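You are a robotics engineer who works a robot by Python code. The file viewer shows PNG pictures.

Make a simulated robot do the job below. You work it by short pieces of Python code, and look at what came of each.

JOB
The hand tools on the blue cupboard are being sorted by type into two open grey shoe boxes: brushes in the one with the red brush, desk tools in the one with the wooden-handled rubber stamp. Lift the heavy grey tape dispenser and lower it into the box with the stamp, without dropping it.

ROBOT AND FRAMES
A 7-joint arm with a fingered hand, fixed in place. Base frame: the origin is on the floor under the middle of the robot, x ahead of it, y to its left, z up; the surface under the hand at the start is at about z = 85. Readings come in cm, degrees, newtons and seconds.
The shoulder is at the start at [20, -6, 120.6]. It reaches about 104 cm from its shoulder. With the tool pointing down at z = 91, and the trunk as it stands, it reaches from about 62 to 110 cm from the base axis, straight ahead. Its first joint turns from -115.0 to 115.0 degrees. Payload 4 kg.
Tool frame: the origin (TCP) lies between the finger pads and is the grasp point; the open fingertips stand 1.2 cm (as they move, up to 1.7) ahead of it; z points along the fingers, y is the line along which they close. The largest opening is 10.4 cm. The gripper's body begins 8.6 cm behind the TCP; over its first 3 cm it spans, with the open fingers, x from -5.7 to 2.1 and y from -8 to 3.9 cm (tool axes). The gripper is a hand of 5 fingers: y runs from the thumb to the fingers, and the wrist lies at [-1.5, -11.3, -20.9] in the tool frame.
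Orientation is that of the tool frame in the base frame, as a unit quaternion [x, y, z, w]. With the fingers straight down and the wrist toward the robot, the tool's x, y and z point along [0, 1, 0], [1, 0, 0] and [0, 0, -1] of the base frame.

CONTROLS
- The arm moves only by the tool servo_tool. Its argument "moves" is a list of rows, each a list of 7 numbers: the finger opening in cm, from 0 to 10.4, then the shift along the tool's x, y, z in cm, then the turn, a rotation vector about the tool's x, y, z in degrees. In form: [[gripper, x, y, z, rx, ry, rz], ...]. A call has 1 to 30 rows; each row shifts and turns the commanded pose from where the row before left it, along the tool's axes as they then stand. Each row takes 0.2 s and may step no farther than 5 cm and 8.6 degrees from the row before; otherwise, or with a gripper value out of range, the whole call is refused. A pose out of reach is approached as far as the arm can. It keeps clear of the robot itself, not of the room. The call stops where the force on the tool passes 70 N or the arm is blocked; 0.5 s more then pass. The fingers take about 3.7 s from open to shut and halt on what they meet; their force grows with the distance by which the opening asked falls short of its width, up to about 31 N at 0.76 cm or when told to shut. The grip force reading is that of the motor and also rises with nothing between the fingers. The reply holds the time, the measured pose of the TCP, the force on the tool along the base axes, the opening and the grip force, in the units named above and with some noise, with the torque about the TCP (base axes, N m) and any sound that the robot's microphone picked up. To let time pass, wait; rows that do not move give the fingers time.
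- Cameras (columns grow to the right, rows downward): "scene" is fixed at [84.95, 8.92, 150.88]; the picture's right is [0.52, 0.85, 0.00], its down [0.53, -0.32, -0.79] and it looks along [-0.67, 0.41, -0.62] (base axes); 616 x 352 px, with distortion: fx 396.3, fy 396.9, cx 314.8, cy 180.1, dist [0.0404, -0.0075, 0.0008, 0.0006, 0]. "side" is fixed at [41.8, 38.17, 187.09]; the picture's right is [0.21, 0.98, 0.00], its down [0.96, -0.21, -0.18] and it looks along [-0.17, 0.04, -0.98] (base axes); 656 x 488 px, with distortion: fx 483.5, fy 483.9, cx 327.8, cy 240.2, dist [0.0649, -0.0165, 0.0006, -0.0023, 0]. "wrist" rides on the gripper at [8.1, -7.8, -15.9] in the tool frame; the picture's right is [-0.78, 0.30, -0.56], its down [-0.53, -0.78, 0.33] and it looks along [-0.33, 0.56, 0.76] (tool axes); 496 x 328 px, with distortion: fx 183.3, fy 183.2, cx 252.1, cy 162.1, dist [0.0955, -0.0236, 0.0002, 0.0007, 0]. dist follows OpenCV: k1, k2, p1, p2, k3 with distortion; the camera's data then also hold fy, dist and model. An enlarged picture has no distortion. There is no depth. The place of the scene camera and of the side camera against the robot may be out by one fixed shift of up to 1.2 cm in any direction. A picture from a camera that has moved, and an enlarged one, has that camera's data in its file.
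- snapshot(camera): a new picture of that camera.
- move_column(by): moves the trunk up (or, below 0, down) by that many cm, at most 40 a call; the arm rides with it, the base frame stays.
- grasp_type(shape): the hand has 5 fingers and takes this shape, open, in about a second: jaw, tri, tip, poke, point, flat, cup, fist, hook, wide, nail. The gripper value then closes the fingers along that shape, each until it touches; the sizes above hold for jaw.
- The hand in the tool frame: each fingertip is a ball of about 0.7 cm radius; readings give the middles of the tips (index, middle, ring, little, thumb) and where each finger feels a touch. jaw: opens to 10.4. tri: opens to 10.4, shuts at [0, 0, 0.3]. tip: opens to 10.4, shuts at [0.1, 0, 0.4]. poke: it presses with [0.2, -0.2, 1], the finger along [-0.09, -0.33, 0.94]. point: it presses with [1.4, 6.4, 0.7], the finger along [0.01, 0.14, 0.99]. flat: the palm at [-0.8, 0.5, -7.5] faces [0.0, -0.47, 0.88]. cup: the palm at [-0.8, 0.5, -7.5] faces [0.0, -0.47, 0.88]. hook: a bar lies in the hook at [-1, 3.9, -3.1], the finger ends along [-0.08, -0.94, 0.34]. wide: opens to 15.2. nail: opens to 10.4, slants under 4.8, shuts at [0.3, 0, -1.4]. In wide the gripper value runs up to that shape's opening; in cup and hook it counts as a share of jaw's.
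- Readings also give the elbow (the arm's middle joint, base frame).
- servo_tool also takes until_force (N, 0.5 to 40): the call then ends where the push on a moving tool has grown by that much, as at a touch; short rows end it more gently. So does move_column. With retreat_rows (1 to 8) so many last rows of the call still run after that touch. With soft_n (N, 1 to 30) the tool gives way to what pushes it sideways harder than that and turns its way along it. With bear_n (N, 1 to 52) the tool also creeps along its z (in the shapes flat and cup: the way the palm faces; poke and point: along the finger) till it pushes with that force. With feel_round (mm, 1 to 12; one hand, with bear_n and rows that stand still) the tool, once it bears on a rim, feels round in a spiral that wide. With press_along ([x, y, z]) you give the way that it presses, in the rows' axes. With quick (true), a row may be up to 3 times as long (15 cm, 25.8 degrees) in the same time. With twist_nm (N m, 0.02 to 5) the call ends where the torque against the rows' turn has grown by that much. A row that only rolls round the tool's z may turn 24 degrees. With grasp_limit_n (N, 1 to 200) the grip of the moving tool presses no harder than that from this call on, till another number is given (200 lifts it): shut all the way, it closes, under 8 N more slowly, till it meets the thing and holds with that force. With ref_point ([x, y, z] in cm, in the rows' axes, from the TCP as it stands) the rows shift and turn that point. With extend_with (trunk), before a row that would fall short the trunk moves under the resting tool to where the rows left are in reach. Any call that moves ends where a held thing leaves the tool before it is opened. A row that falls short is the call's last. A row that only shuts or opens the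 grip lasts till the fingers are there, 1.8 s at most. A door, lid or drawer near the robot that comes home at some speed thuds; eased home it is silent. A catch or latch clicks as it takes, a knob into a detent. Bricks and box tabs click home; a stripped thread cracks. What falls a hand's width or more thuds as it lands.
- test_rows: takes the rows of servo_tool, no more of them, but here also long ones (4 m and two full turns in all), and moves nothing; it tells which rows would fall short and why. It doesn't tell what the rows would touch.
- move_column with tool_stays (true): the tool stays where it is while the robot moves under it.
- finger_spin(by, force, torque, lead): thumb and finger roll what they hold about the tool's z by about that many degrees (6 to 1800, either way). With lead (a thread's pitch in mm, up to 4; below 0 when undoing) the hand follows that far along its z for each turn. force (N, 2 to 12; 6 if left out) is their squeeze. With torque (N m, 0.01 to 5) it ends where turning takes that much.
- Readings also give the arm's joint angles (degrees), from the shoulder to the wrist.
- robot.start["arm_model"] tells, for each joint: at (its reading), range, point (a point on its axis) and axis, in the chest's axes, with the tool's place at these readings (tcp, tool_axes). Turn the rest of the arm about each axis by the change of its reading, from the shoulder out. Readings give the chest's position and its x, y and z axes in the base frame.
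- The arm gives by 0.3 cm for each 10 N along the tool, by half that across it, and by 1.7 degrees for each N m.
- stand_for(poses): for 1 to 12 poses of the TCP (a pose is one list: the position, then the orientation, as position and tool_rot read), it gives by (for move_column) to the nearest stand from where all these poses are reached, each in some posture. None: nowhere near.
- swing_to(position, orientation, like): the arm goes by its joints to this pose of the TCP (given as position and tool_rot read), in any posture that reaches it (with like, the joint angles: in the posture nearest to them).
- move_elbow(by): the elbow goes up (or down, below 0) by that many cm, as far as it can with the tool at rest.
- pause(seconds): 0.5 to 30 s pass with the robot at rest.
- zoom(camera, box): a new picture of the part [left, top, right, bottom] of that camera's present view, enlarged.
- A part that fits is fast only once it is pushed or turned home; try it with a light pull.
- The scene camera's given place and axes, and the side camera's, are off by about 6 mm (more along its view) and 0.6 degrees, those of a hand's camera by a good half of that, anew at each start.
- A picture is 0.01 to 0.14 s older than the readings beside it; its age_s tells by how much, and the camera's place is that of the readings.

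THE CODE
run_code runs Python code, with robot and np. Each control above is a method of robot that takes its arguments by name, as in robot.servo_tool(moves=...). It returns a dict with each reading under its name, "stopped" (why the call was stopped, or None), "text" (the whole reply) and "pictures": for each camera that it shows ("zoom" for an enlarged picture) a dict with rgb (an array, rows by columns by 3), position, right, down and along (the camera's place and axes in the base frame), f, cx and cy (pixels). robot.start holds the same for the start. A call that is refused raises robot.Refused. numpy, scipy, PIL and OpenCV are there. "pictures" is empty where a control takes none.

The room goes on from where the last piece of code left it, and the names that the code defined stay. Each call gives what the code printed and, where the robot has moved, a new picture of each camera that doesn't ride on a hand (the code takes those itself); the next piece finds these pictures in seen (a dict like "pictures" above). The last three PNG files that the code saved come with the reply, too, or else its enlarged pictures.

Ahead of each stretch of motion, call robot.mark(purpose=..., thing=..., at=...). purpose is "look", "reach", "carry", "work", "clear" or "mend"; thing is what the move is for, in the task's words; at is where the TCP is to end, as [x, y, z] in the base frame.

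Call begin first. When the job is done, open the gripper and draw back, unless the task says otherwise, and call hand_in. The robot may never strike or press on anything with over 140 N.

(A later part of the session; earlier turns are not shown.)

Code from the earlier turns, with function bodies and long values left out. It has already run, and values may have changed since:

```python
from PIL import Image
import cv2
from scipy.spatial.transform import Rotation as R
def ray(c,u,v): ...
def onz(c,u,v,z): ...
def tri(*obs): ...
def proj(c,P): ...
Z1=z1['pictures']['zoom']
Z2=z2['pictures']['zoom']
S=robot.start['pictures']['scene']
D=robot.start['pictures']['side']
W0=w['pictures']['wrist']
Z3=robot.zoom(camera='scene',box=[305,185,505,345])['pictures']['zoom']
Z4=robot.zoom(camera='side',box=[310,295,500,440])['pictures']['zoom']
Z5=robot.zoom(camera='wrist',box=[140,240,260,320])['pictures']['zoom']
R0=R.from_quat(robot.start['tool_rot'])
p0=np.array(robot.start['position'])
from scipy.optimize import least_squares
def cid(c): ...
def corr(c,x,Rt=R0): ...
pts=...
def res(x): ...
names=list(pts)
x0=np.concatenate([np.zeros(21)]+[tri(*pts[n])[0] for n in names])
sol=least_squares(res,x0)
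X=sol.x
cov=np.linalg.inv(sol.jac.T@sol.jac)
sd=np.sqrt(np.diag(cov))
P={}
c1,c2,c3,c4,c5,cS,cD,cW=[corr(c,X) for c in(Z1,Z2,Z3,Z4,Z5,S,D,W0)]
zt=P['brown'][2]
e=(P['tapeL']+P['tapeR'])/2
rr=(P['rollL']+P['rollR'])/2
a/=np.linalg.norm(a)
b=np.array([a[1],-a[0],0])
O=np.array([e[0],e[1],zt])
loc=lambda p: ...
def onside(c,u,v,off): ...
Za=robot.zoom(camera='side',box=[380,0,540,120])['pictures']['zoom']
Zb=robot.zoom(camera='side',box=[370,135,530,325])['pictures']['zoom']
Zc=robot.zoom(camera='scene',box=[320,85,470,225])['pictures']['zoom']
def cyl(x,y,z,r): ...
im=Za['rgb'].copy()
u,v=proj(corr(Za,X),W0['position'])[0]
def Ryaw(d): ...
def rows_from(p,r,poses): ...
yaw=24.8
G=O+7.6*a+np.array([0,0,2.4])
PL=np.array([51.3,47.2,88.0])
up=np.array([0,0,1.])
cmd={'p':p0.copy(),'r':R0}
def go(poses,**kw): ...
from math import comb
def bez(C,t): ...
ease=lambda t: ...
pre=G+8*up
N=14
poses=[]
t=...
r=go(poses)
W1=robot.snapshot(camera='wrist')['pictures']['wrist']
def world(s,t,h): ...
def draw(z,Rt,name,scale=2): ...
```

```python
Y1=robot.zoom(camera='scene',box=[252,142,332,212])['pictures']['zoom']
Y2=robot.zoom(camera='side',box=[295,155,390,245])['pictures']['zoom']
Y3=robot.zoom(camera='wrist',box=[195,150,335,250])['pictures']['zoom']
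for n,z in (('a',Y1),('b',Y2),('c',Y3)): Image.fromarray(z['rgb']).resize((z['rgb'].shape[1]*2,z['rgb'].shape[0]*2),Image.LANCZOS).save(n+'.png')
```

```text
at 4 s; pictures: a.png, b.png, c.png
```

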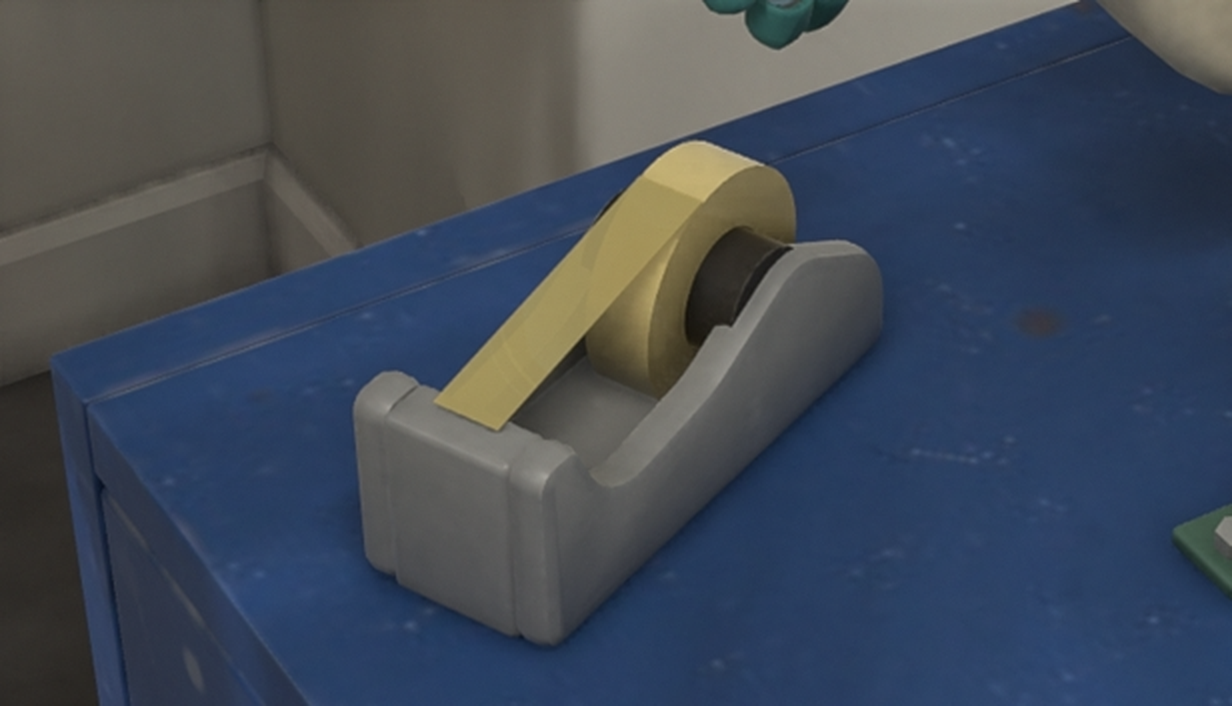

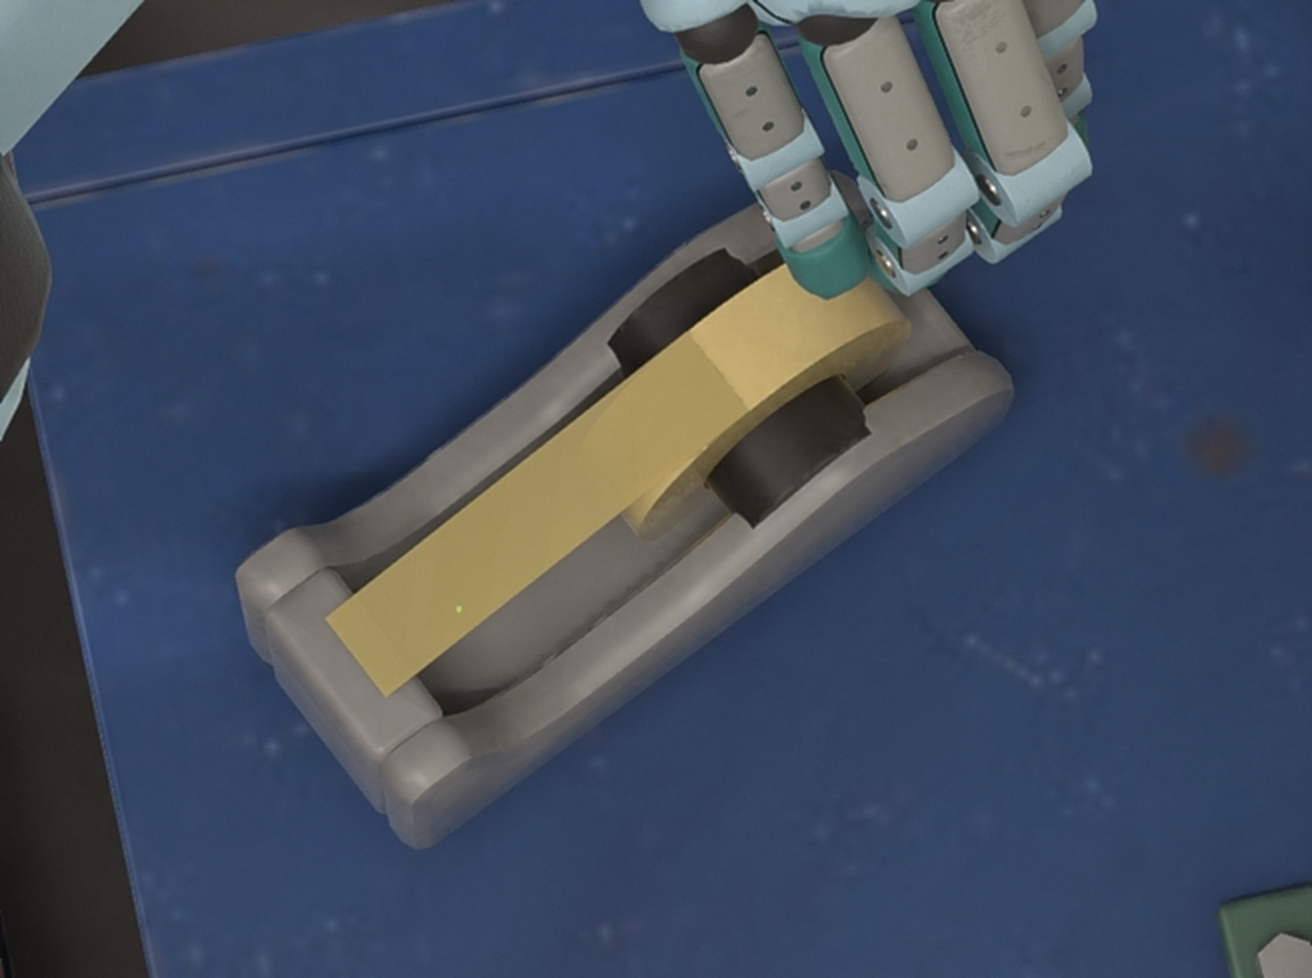

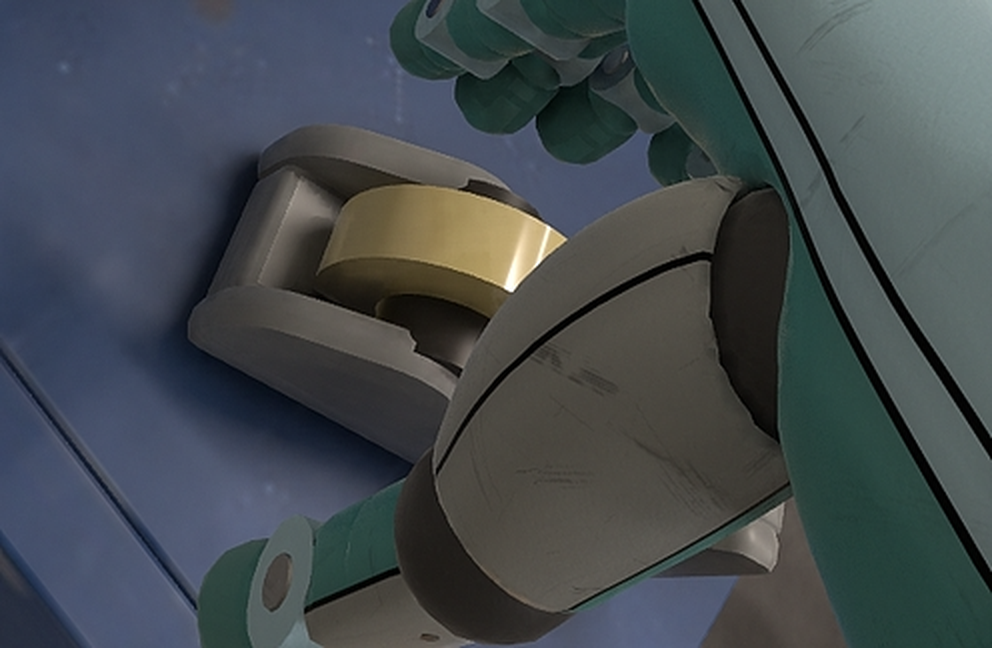

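```python
y1,y2=corr(Y1,X),corr(Y2,X)
Pold=dict(P)
for n,(u1,v1),(u2,v2) in[('tapeL',(435,402),(326,618)),('tapeR',(498,430),(386,697)),('rollL',(644,176),(691,333)),('rollR',(703,201),(748,411))]:
    q=tri((y1,u1/2,v1/2),(y2,u2/2,v2/2));print(n,q,(q[0]-Pold[n]).round(2));P[n]=q[0]
e=(P['tapeL']+P['tapeR'])/2;rr=(P['rollL']+P['rollR'])/2
a=rr-e;a[2]=0;a/=np.linalg.norm(a);b=np.array([a[1],-a[0],0]);yaw=np.degrees(np.arctan2(a[1],a[0]))-90;print(yaw)
O=np.array([e[0],e[1],zt]);G=O+7.6*a+2.4*up;print(G)
Rt=R.from_quat(r['tool_rot'])
draw(robot.zoom(camera='wrist',box=[195,150,335,250])['pictures']['zoom'],Rt,'a.png')
draw(robot.zoom(camera='side',box=[295,155,390,245])['pictures']['zoom'],Rt,'b.png',1)
draw(robot.zoom(camera='scene',box=[252,142,332,212])['pictures']['zoom'],Rt,'c.png',1)
y3=corr(Y3,X,Rt)
print('hub',tri((y3,416/2,351/2),(y2,724/2,248/2)), world(10.37,-2.28,4.96))
print('spot',tri((y3,65/2,68/2),(y2,1191/2,220/2),(y1,961/2,226/2)))
```

```text
tapeL (array([18.5 , 39.88, 90.81]), [0.01, 0.01]) [ 6.8  -4.18  0.1 ]
tapeR (array([20.19, 40.66, 90.83]), [0.01, 0.01]) [ 6.75 -4.19 -0.01]
rollL (array([14.97, 47.52, 92.27]), [0.01, 0.01]) [ 6.73 -4.15  0.03]
rollR (array([16.64, 48.22, 92.29]), [0.0, 0.0]) [ 6.76 -4.2   0.09]
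24.975608156297994
[16.13603382 47.15930592 87.56837164]
hub (array([12.78, 48.66, 89.92]), [0.06, 0.06]) [12.89965832 48.70758678 90.12837164]
spot (array([12.67, 58.43, 85.04]), [0.16, 0.07, 0.1])
at 4 s; pictures: a.png, b.png, c.png
```

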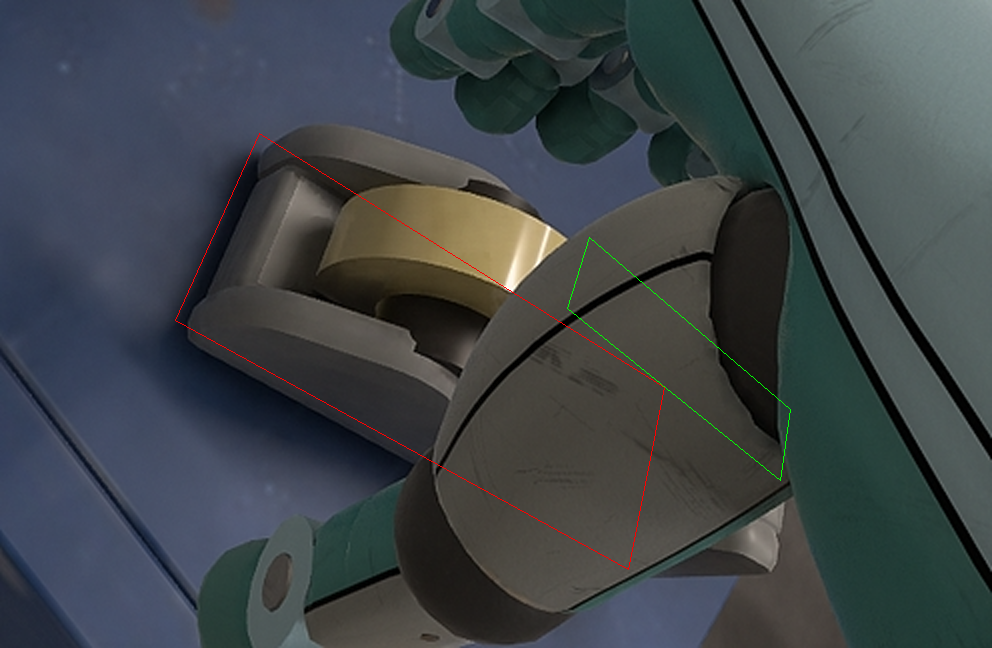

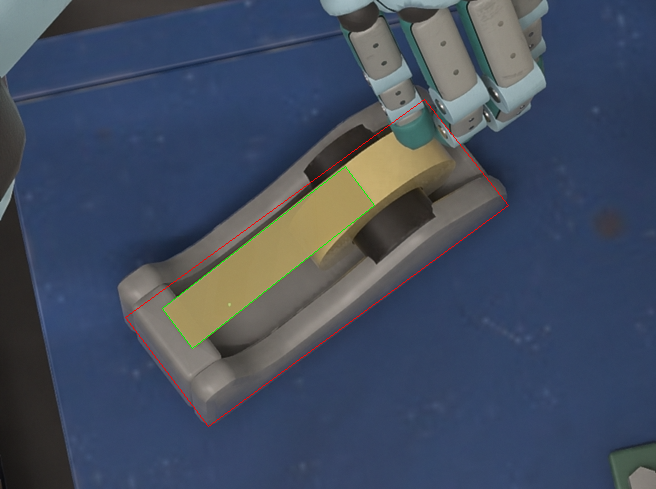

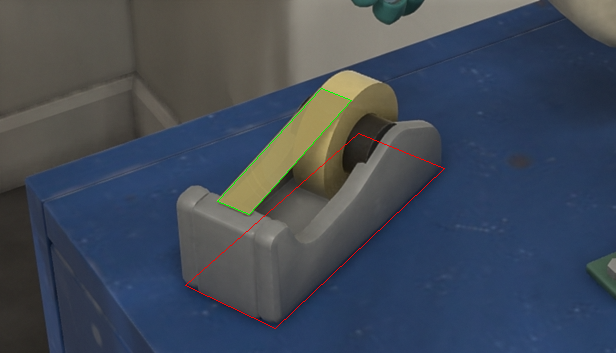

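```python
G=np.array([16.1,47.15,87.25])
N=16;poses=[]
C=[cmd['p'].copy(),[G[0],G[1],96.3],[G[0],G[1],95.5],G]
for i in range(1,N+1):
    t=i/N;poses.append((8.8,bez(C,t),Ryaw(24.9)))
print([tuple(loc(p[1])) for p in poses])
robot.mark(purpose='reach',thing='tape dispenser',at=G.round(1).tolist())
r=go(poses,until_force=6)
Rt=R.from_quat(r['tool_rot'])
draw(robot.zoom(camera='wrist',box=[130,110,370,290])['pictures']['zoom'],Rt,'a.png')
draw(robot.zoom(camera='side',box=[285,145,400,250])['pictures']['zoom'],Rt,'b.png',1)
draw(robot.zoom(camera='scene',box=[242,122,342,215])['pictures']['zoom'],Rt,'c.png',2)
```

```text
[(np.float64(13.08), np.float64(-3.59), np.float64(10.52)), (np.float64(12.06), np.float64(-2.93), np.float64(10.59)), (np.float64(11.17), np.float64(-2.35), np.float64(10.61)), (np.float64(10.41), np.float64(-1.86), np.float64(10.57)), (np.float64(9.77), np.float64(-1.44), np.float64(10.46)), (np.float64(9.23), np.float64(-1.09), np.float64(10.26)), (np.float64(8.79), np.float64(-0.8), np.float64(9.99)), (np.float64(8.44), np.float64(-0.58), np.float64(9.61)), (np.float64(8.16), np.float64(-0.4), np.float64(9.13)), (np.float64(7.96), np.float64(-0.26), np.float64(8.53)), (np.float64(7.81), np.float64(-0.17), np.float64(7.81)), (np.float64(7.71), np.float64(-0.1), np.float64(6.96)), (np.float64(7.65), np.float64(-0.07), np.float64(5.98)), (np.float64(7.62), np.float64(-0.05), np.float64(4.84)), (np.float64(7.61), np.float64(-0.04), np.float64(3.54)), (np.float64(7.61), np.float64(-0.04), np.float64(2.08))]
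time_s: 10.8
position: [15.92, 47.19, 87.37]
tool_rot: [0.54, 0.842, 0.0, -0.003]
wrist_force: [-0.2, 0.1, 0.4]
torque: [0.01, 0.0, -0.04]
width: 8.98
gripper_force: 0.0
shape: jaw
fingertips: [[0.55, 5.08, 0.45], [-1.11, 5.12, 0.42], [-2.77, 5.23, -0.07], [-4.24, 4.96, -1.5], [-0.01, -5.24, 0.25]]
joint angles: [-74.2, 61.7, 40.7, 114.1, 82.3, -68.8, -22.6]
elbow: [27.99, 32.28, 138.12]
joints allow a turn about the tool's z of: [270.0, -300.0]
trunk travel left (down, up): [-74.1, 16.9]
chest position: [19.96, 0.16, 120.51]
chest axes: [[1.0, 0.0, -0.0004], [0.0, 1.0, -0.0009], [0.0004, 0.0009, 1.0]]
at 11 s; pictures: scene, side, a.png, b.png, c.png
```

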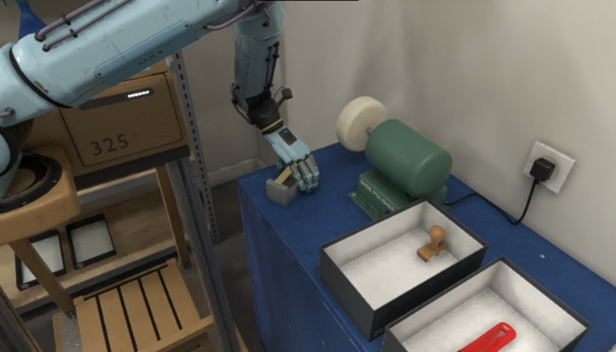

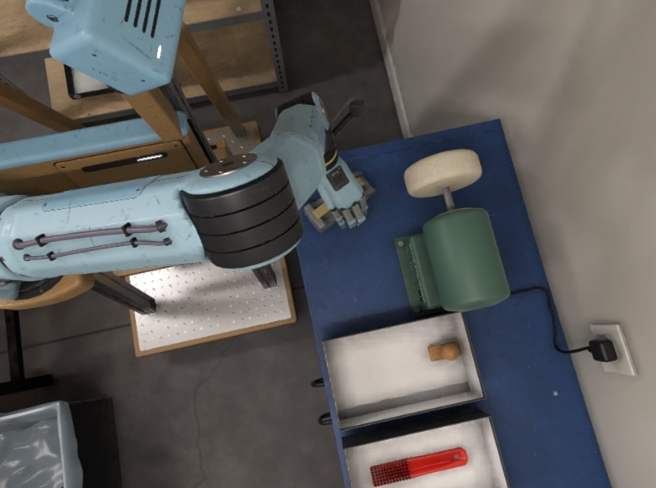

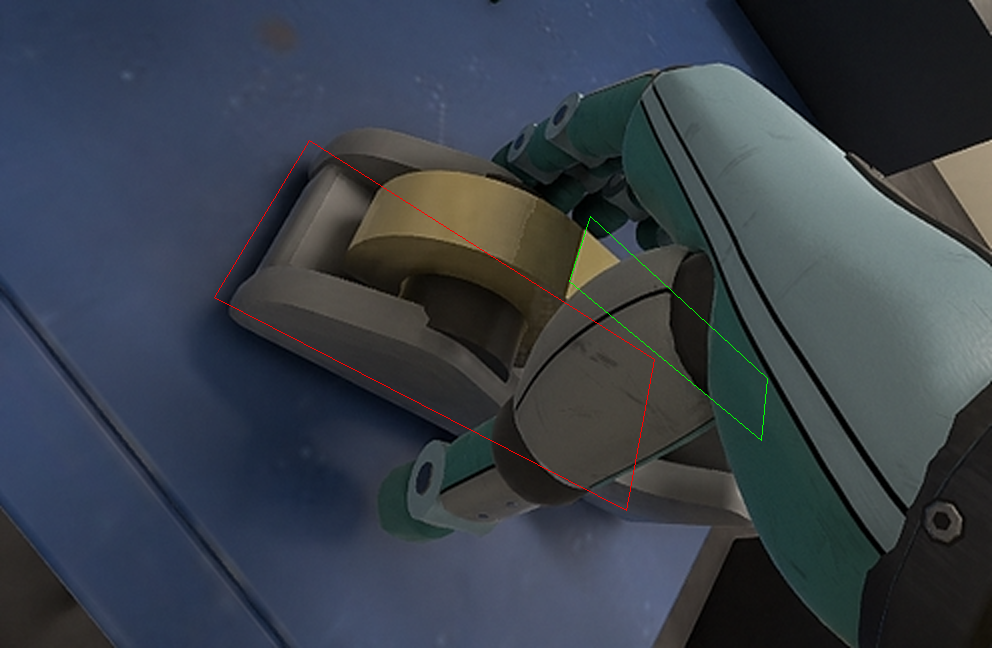

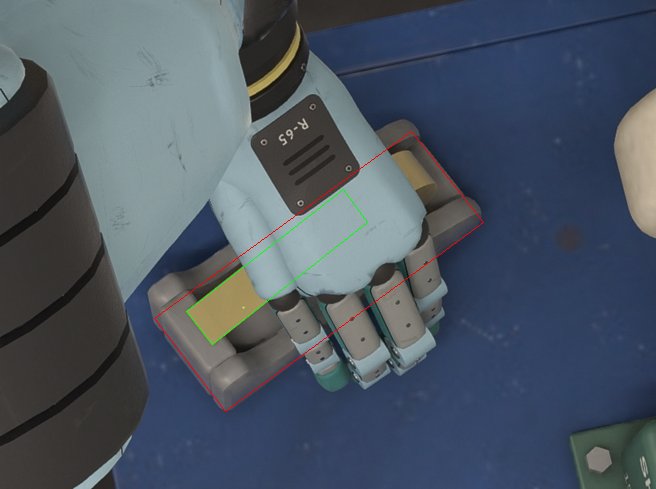

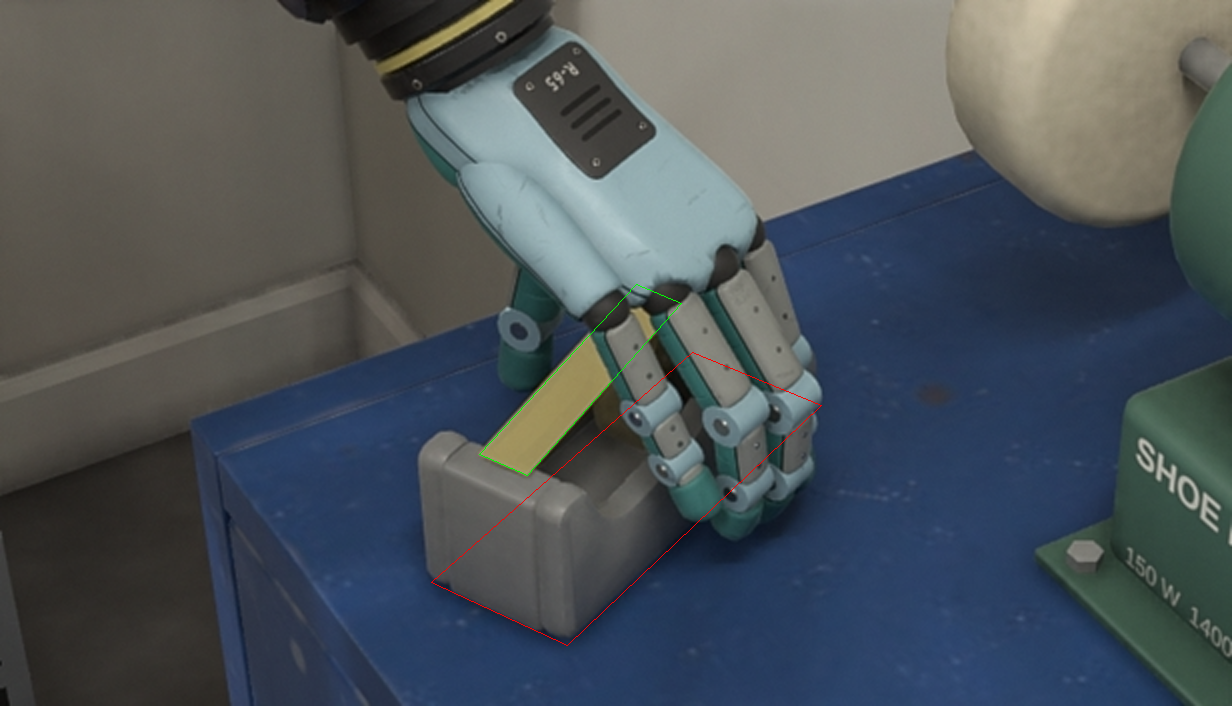

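```python
r=go([(0,cmd['p'],cmd['r'])]*3)
Rt=R.from_quat(r['tool_rot'])
draw(robot.zoom(camera='wrist',box=[130,110,370,290])['pictures']['zoom'],Rt,'a.png')
draw(robot.zoom(camera='scene',box=[242,122,342,215])['pictures']['zoom'],Rt,'c.png',2)
```

```text
time_s: 13.8
position: [15.78, 47.19, 87.38]
tool_rot: [0.538, 0.843, 0.0, -0.003]
wrist_force: [-1.3, 0.7, 0.3]
mean force: [0.33, 0.28, 0.02]
torque: [0.0, 0.03, 0.2]
width: 4.61
gripper_force: 31.1
shape: jaw
fingertips: [[0.68, 3.42, 0.42], [-1.04, 3.35, 0.35], [-2.81, 3.38, 0.02], [-4.18, 3.67, -1.1], [-0.06, -3.32, 0.24]]
touch: [[0.6, 3.03, 0.42], [-1.09, 3.03, 0.45], [-2.67, 3.04, 0.01], -, [-0.01, -2.76, 0.28]]
joint angles: [-74.1, 61.7, 40.7, 114.3, 82.0, -68.7, -22.6]
elbow: [28.14, 32.03, 138.07]
joints allow a turn about the tool's z of: [270.0, -300.0]
trunk travel left (down, up): [-74.1, 16.9]
chest position: [19.95, 0.16, 120.51]
chest axes: [[1.0, 0.0, -0.0004], [0.0, 1.0, -0.0009], [0.0004, 0.0009, 1.0]]
at 14 s; pictures: scene, side, a.png, c.png
```

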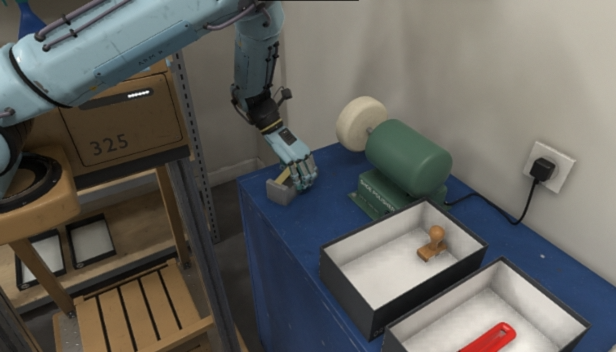

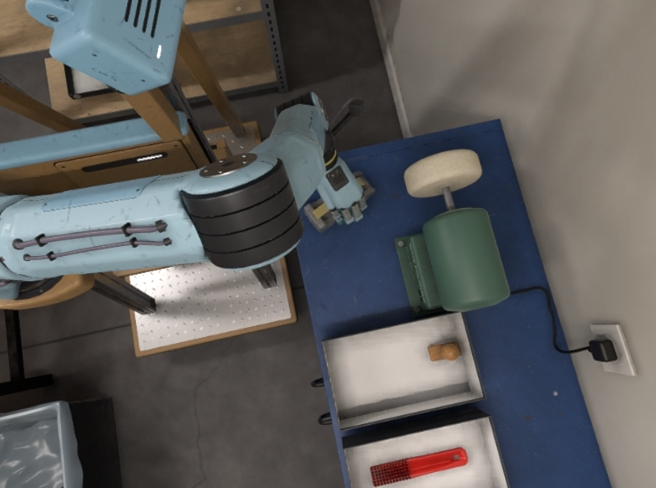

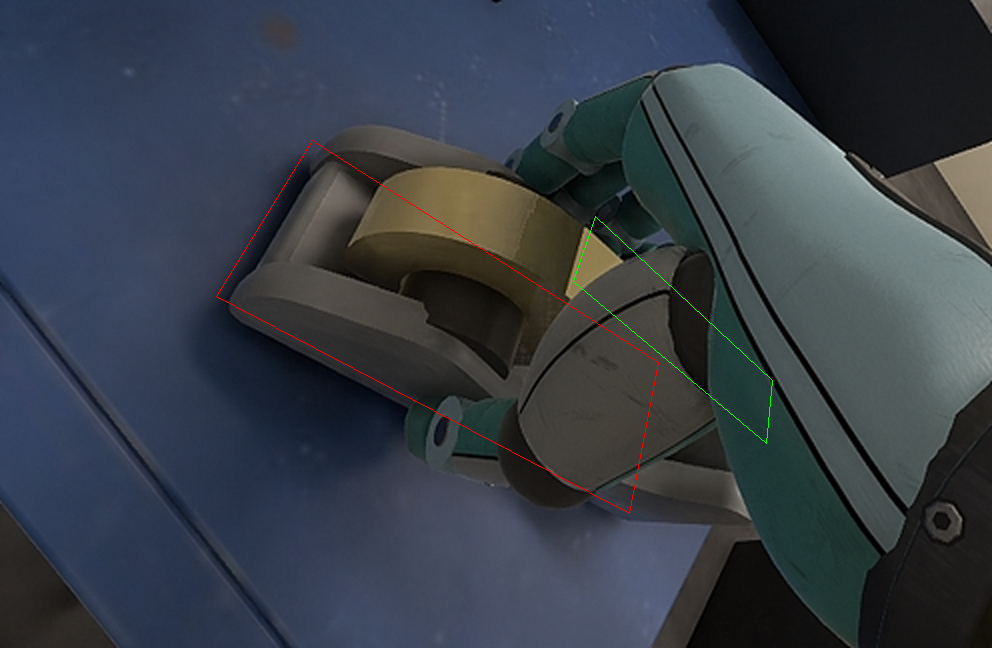

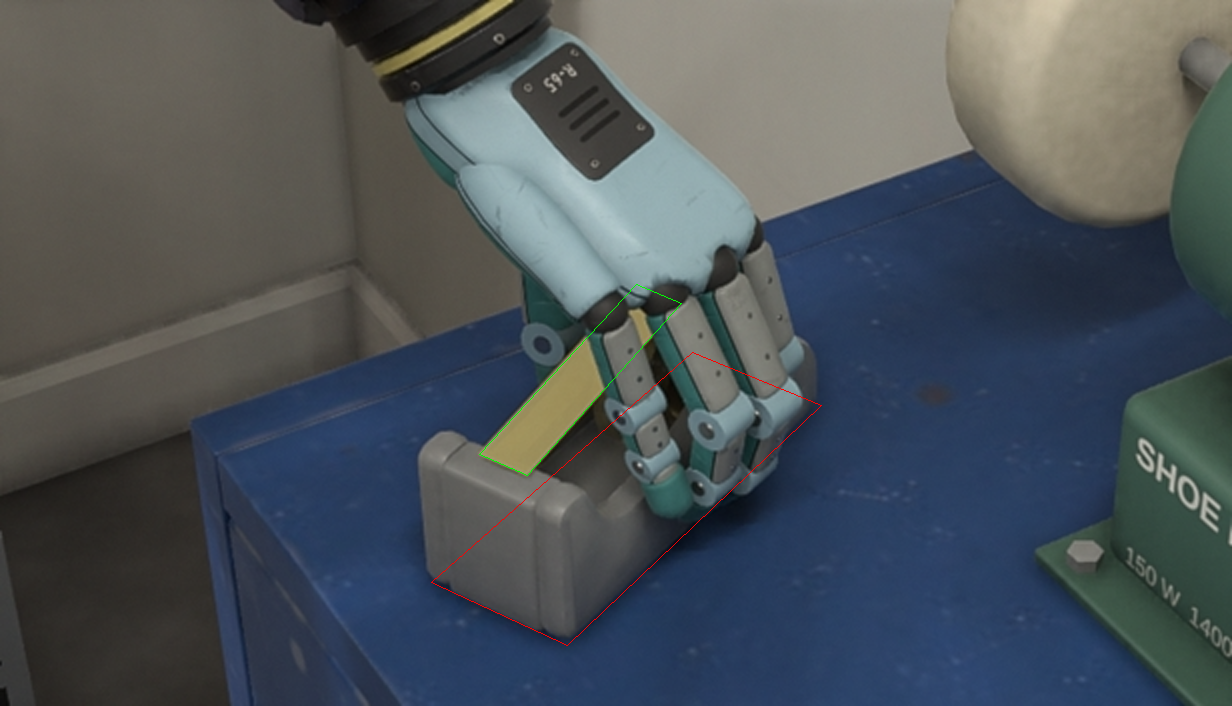

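```python
Wg=robot.zoom(camera='wrist',box=[130,110,370,290])['pictures']['zoom']
PL=np.array([51.4,47.3,87.5])
robot.mark(purpose='carry',thing='tape dispenser',at=PL.tolist())
s=cmd['p'].copy()
r=go([(0,s+h*up,cmd['r']) for h in(.3,.8,1.4,2.0,2.5)])
Wl=robot.zoom(camera='wrist',box=[130,110,370,290])['pictures']['zoom']
Image.fromarray(np.hstack([Wg['rgb'],Wl['rgb']])).save('a.png')
draw(robot.zoom(camera='scene',box=[242,122,342,215])['pictures']['zoom'],Rt,'c.png',2)
```

```text
time_s: 15.3
position: [15.87, 47.22, 89.87]
tool_rot: [0.54, 0.842, 0.001, -0.001]
wrist_force: [-0.6, 0.4, -6.8]
torque: [0.1, 0.02, -0.01]
width: 4.57
gripper_force: 30.7
shape: jaw
fingertips: [[0.47, 3.38, 0.35], [-1.04, 3.35, 0.35], [-2.71, 3.42, 0.06], [-4.18, 3.67, -1.1], [0.17, -3.31, 0.25]]
touch: [[0.53, 3.03, 0.43], [-1.13, 3.08, 0.38], [-2.74, 2.91, 0.1], -, [0.17, -2.79, 0.3]]
joint angles: [-73.4, 58.8, 42.0, 115.1, 84.6, -69.2, -24.5]
elbow: [28.13, 31.08, 140.18]
joints allow a turn about the tool's z of: [270.0, -300.0]
trunk travel left (down, up): [-74.1, 16.9]
chest position: [19.96, 0.17, 120.5]
chest axes: [[1.0, 0.0, -0.0005], [0.0, 1.0, -0.001], [0.0005, 0.001, 1.0]]
at 15 s; pictures: scene, side, a.png, c.png
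```

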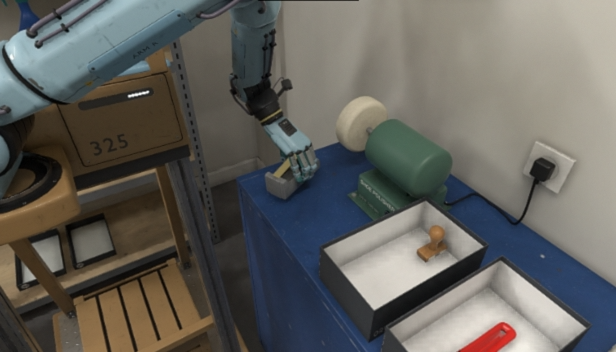

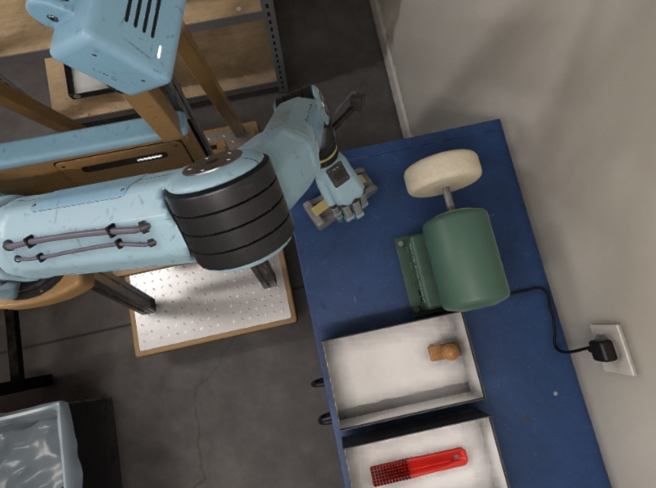

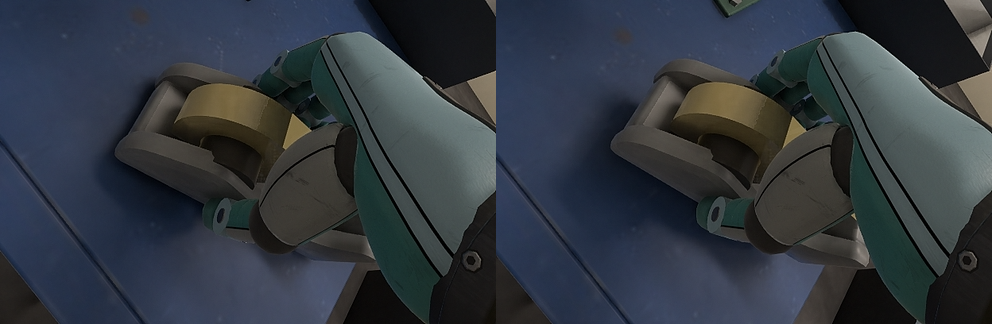

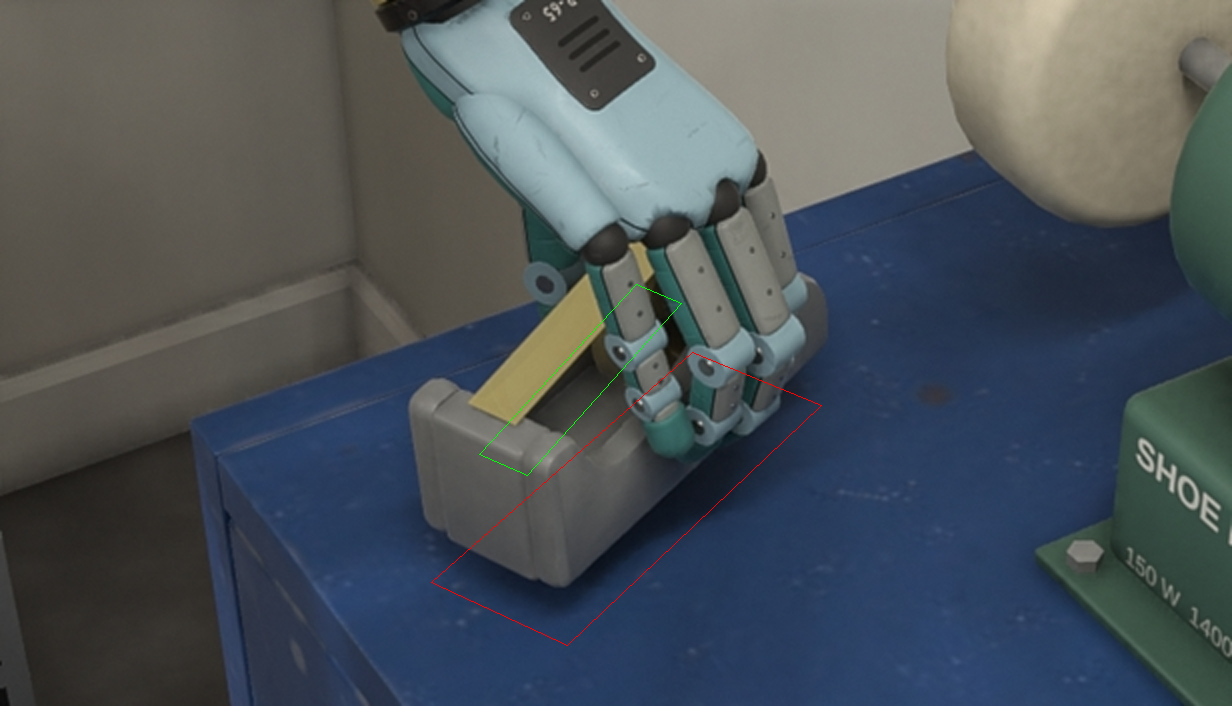

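```python
def arc(C,N):
    ts=np.linspace(0,1,400);Q=np.array([bez(C,t) for t in ts]);L=np.r_[0,np.cumsum(np.linalg.norm(np.diff(Q,axis=0),axis=1))]
    return [(ease(i/N),np.array([np.interp(ease(i/N)*L[-1],L,Q[:,k]) for k in range(3)])) for i in range(1,N+1)]
C=[cmd['p'].copy(),[16.1,46.5,101],[22,46,103],[42,46.8,102.5],[51.4,47.3,103],[51.4,47.3,98.3]]
poses=[(0,q,Ryaw(24.9*(1-np.clip((t-.1)/.8,0,1)))) for t,q in arc(C,24)]
print(np.array([p[1] for p in poses]).round(1).tolist())
t=robot.test_rows(moves=rows_from(cmd['p'],cmd['r'],poses));print(t['text'])
assert 'every row is in reach' in t['text']
r=go(poses)
Wl=robot.zoom(camera='wrist',box=[130,110,370,290])['pictures']['zoom']
Image.fromarray(np.hstack([Wg['rgb'],Wl['rgb']])).save('a.png')
def drawbox(z,name,scale=1):
    cc=corr(z,X,R.from_quat(r['tool_rot']));im=cv2.resize(z['rgb'],None,fx=scale,fy=scale,interpolation=cv2.INTER_CUBIC)
    p=np.array(r['position'])
    C=[[p[0]+dx,p[1]+dy,85.5] for dx,dy in[(-2.7,-8.3),(2.9,-8.3),(2.9,6.4),(-2.7,6.4)]]
    cv2.polylines(im,[(proj(cc,C)*scale).astype(np.int32)],True,(255,0,0),1)
    cv2.polylines(im,[(proj(cc,[P[n] for n in('A','B','C','Dn')])*scale).astype(np.int32)],True,(0,255,0),1)
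    Image.fromarray(im).save(name)
drawbox(robot.zoom(camera='side',box=[310,295,500,440])['pictures']['zoom'],'b.png')
drawbox(robot.zoom(camera='scene',box=[290,140,520,345])['pictures']['zoom'],'c.png',2)
```

```text
[[16.1, 47.1, 90.0], [16.1, 47.1, 90.6], [16.2, 47.0, 91.6], [16.4, 47.0, 93.0], [16.8, 46.8, 94.6], [17.6, 46.7, 96.3], [19.0, 46.6, 97.9], [20.9, 46.5, 99.3], [23.2, 46.5, 100.3], [25.7, 46.5, 101.0], [28.4, 46.5, 101.5], [31.1, 46.6, 101.8], [33.8, 46.6, 102.0], [36.5, 46.7, 102.2], [39.1, 46.8, 102.2], [41.6, 46.9, 102.1], [44.0, 47.0, 101.9], [46.1, 47.1, 101.7], [48.0, 47.1, 101.3], [49.6, 47.2, 100.7], [50.7, 47.3, 100.0], [51.3, 47.3, 99.1], [51.4, 47.3, 98.5], [51.4, 47.3, 98.3]]
every row is in reach
fingertips at the last pose, as now bent (base frame): [[54.6, 47.7, 98.0], [54.6, 46.1, 98.0], [54.6, 44.5, 98.3], [54.9, 43.0, 99.5], [47.9, 47.4, 98.1]]
time_s: 20.6
position: [51.17, 47.19, 98.42]
tool_rot: [0.708, 0.707, -0.001, 0.0]
wrist_force: [0.1, -0.8, -5.7]
torque: [0.09, 0.01, 0.0]
width: 4.49
gripper_force: 31.1
shape: jaw
fingertips: [[0.74, 3.34, 0.46], [-1.04, 3.35, 0.35], [-2.86, 3.45, -0.05], [-4.2, 3.86, -1.09], [0.11, -3.36, 0.34]]
touch: [[0.63, 2.89, 0.41], [-1.16, 2.92, 0.42], [-2.74, 2.93, 0.02], -, [0.12, -2.9, 0.29]]
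joint angles: [-42.0, 49.4, 37.4, 104.8, 93.6, -60.0, -47.7]
elbow: [43.93, 18.82, 145.66]
joints allow a turn about the tool's z of: [280.0, -270.0]
trunk travel left (down, up): [-74.1, 16.9]
chest position: [20.06, 0.02, 120.61]
chest axes: [[1.0, 0.0, -0.0009], [0.0, 1.0, -0.0009], [0.0009, 0.0009, 1.0]]
at 21 s; pictures: scene, side, a.png, b.png, c.png
```

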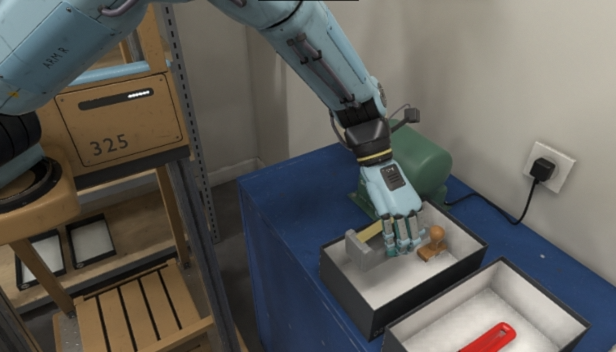

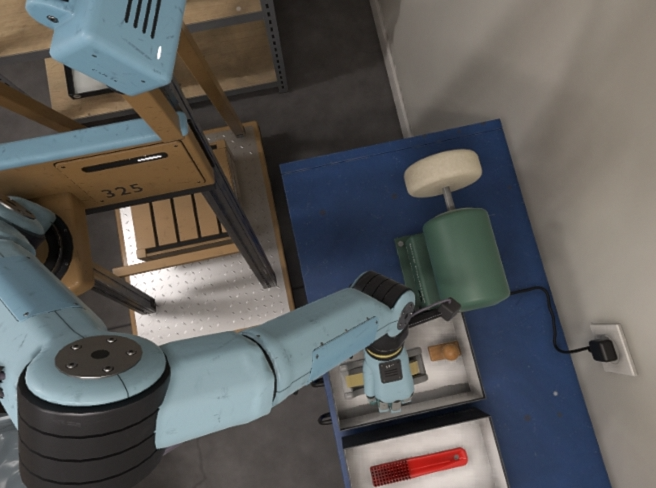

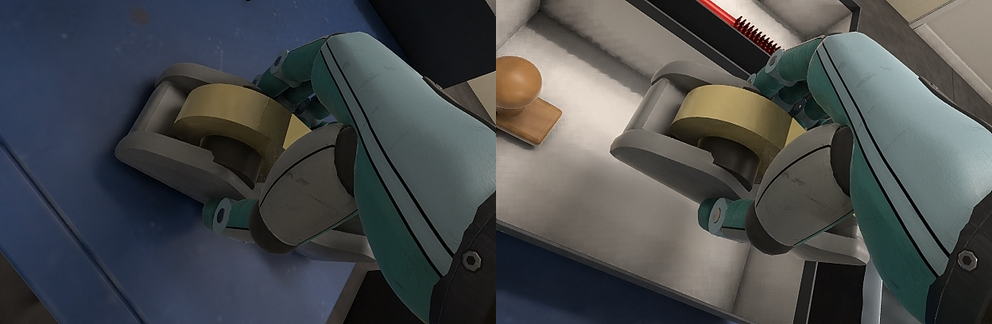

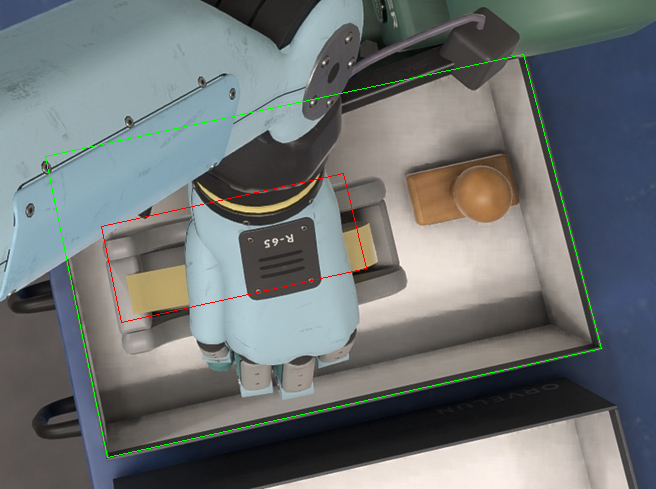

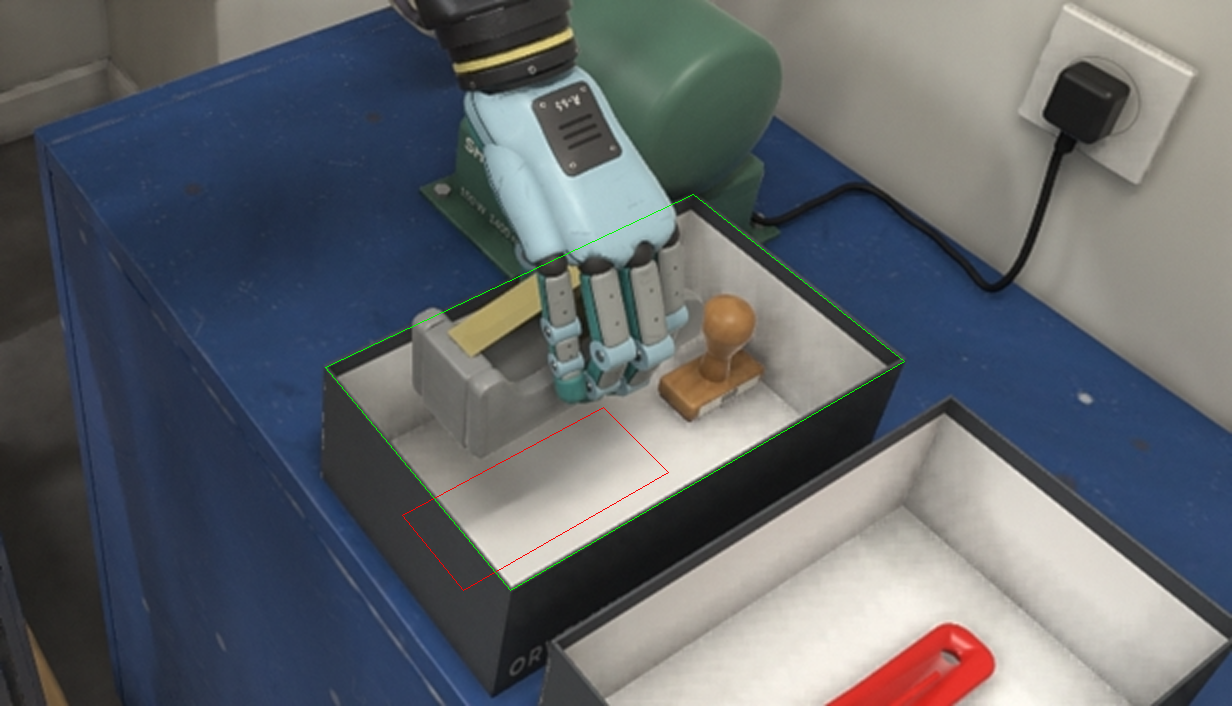

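```python
zs=[97.6,96.5,95.3,94.1,92.9,91.7,90.6,89.7,89.2,88.85,88.6]+list(np.arange(88.4,86.95,-.15))
poses=[(0,np.array([51.4,47.3+.3*min(1,(98.3-z)/4),z]),Ryaw(0)) for z in zs]
r=go(poses,until_force=5)
Wl=robot.zoom(camera='wrist',box=[130,110,370,290])['pictures']['zoom']
Image.fromarray(np.hstack([Wg['rgb'],Wl['rgb']])).save('a.png')
drawbox(robot.zoom(camera='side',box=[310,280,500,440])['pictures']['zoom'],'b.png')
drawbox(robot.zoom(camera='scene',box=[290,140,520,345])['pictures']['zoom'],'c.png',2)
```

```text
time_s: 26.9
position: [51.36, 47.4, 87.77]
tool_rot: [0.707, 0.707, -0.002, 0.0]
wrist_force: [0.4, 0.1, -3.6]
torque: [-0.02, 0.02, 0.05]
width: 4.48
gripper_force: 30.7
shape: jaw
fingertips: [[0.64, 3.27, 0.39], [-1.04, 3.35, 0.35], [-2.67, 3.4, -0.01], [-4.2, 3.86, -1.09], [0.11, -3.36, 0.34]]
touch: [[0.58, 2.89, 0.39], [-1.1, 2.84, 0.49], [-2.69, 2.9, -0.01], -, [0.09, -2.83, 0.28]]
joint angles: [-45.0, 61.0, 33.1, 101.6, 84.1, -58.8, -39.0]
elbow: [45.83, 23.07, 138.14]
joints allow a turn about the tool's z of: [280.0, -270.0]
trunk travel left (down, up): [-74.1, 16.9]
chest position: [20.24, 0.13, 120.44]
chest axes: [[1.0, 0.0, -0.0009], [0.0, 1.0, -0.0009], [0.0009, 0.0009, 1.0]]
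stopped in row 20: the force on the tool changed by as much as was asked; the commanded pose now lies on the row's line, as far along as the tool got
at 27 s; pictures: scene, side, a.png, b.png, c.png
```

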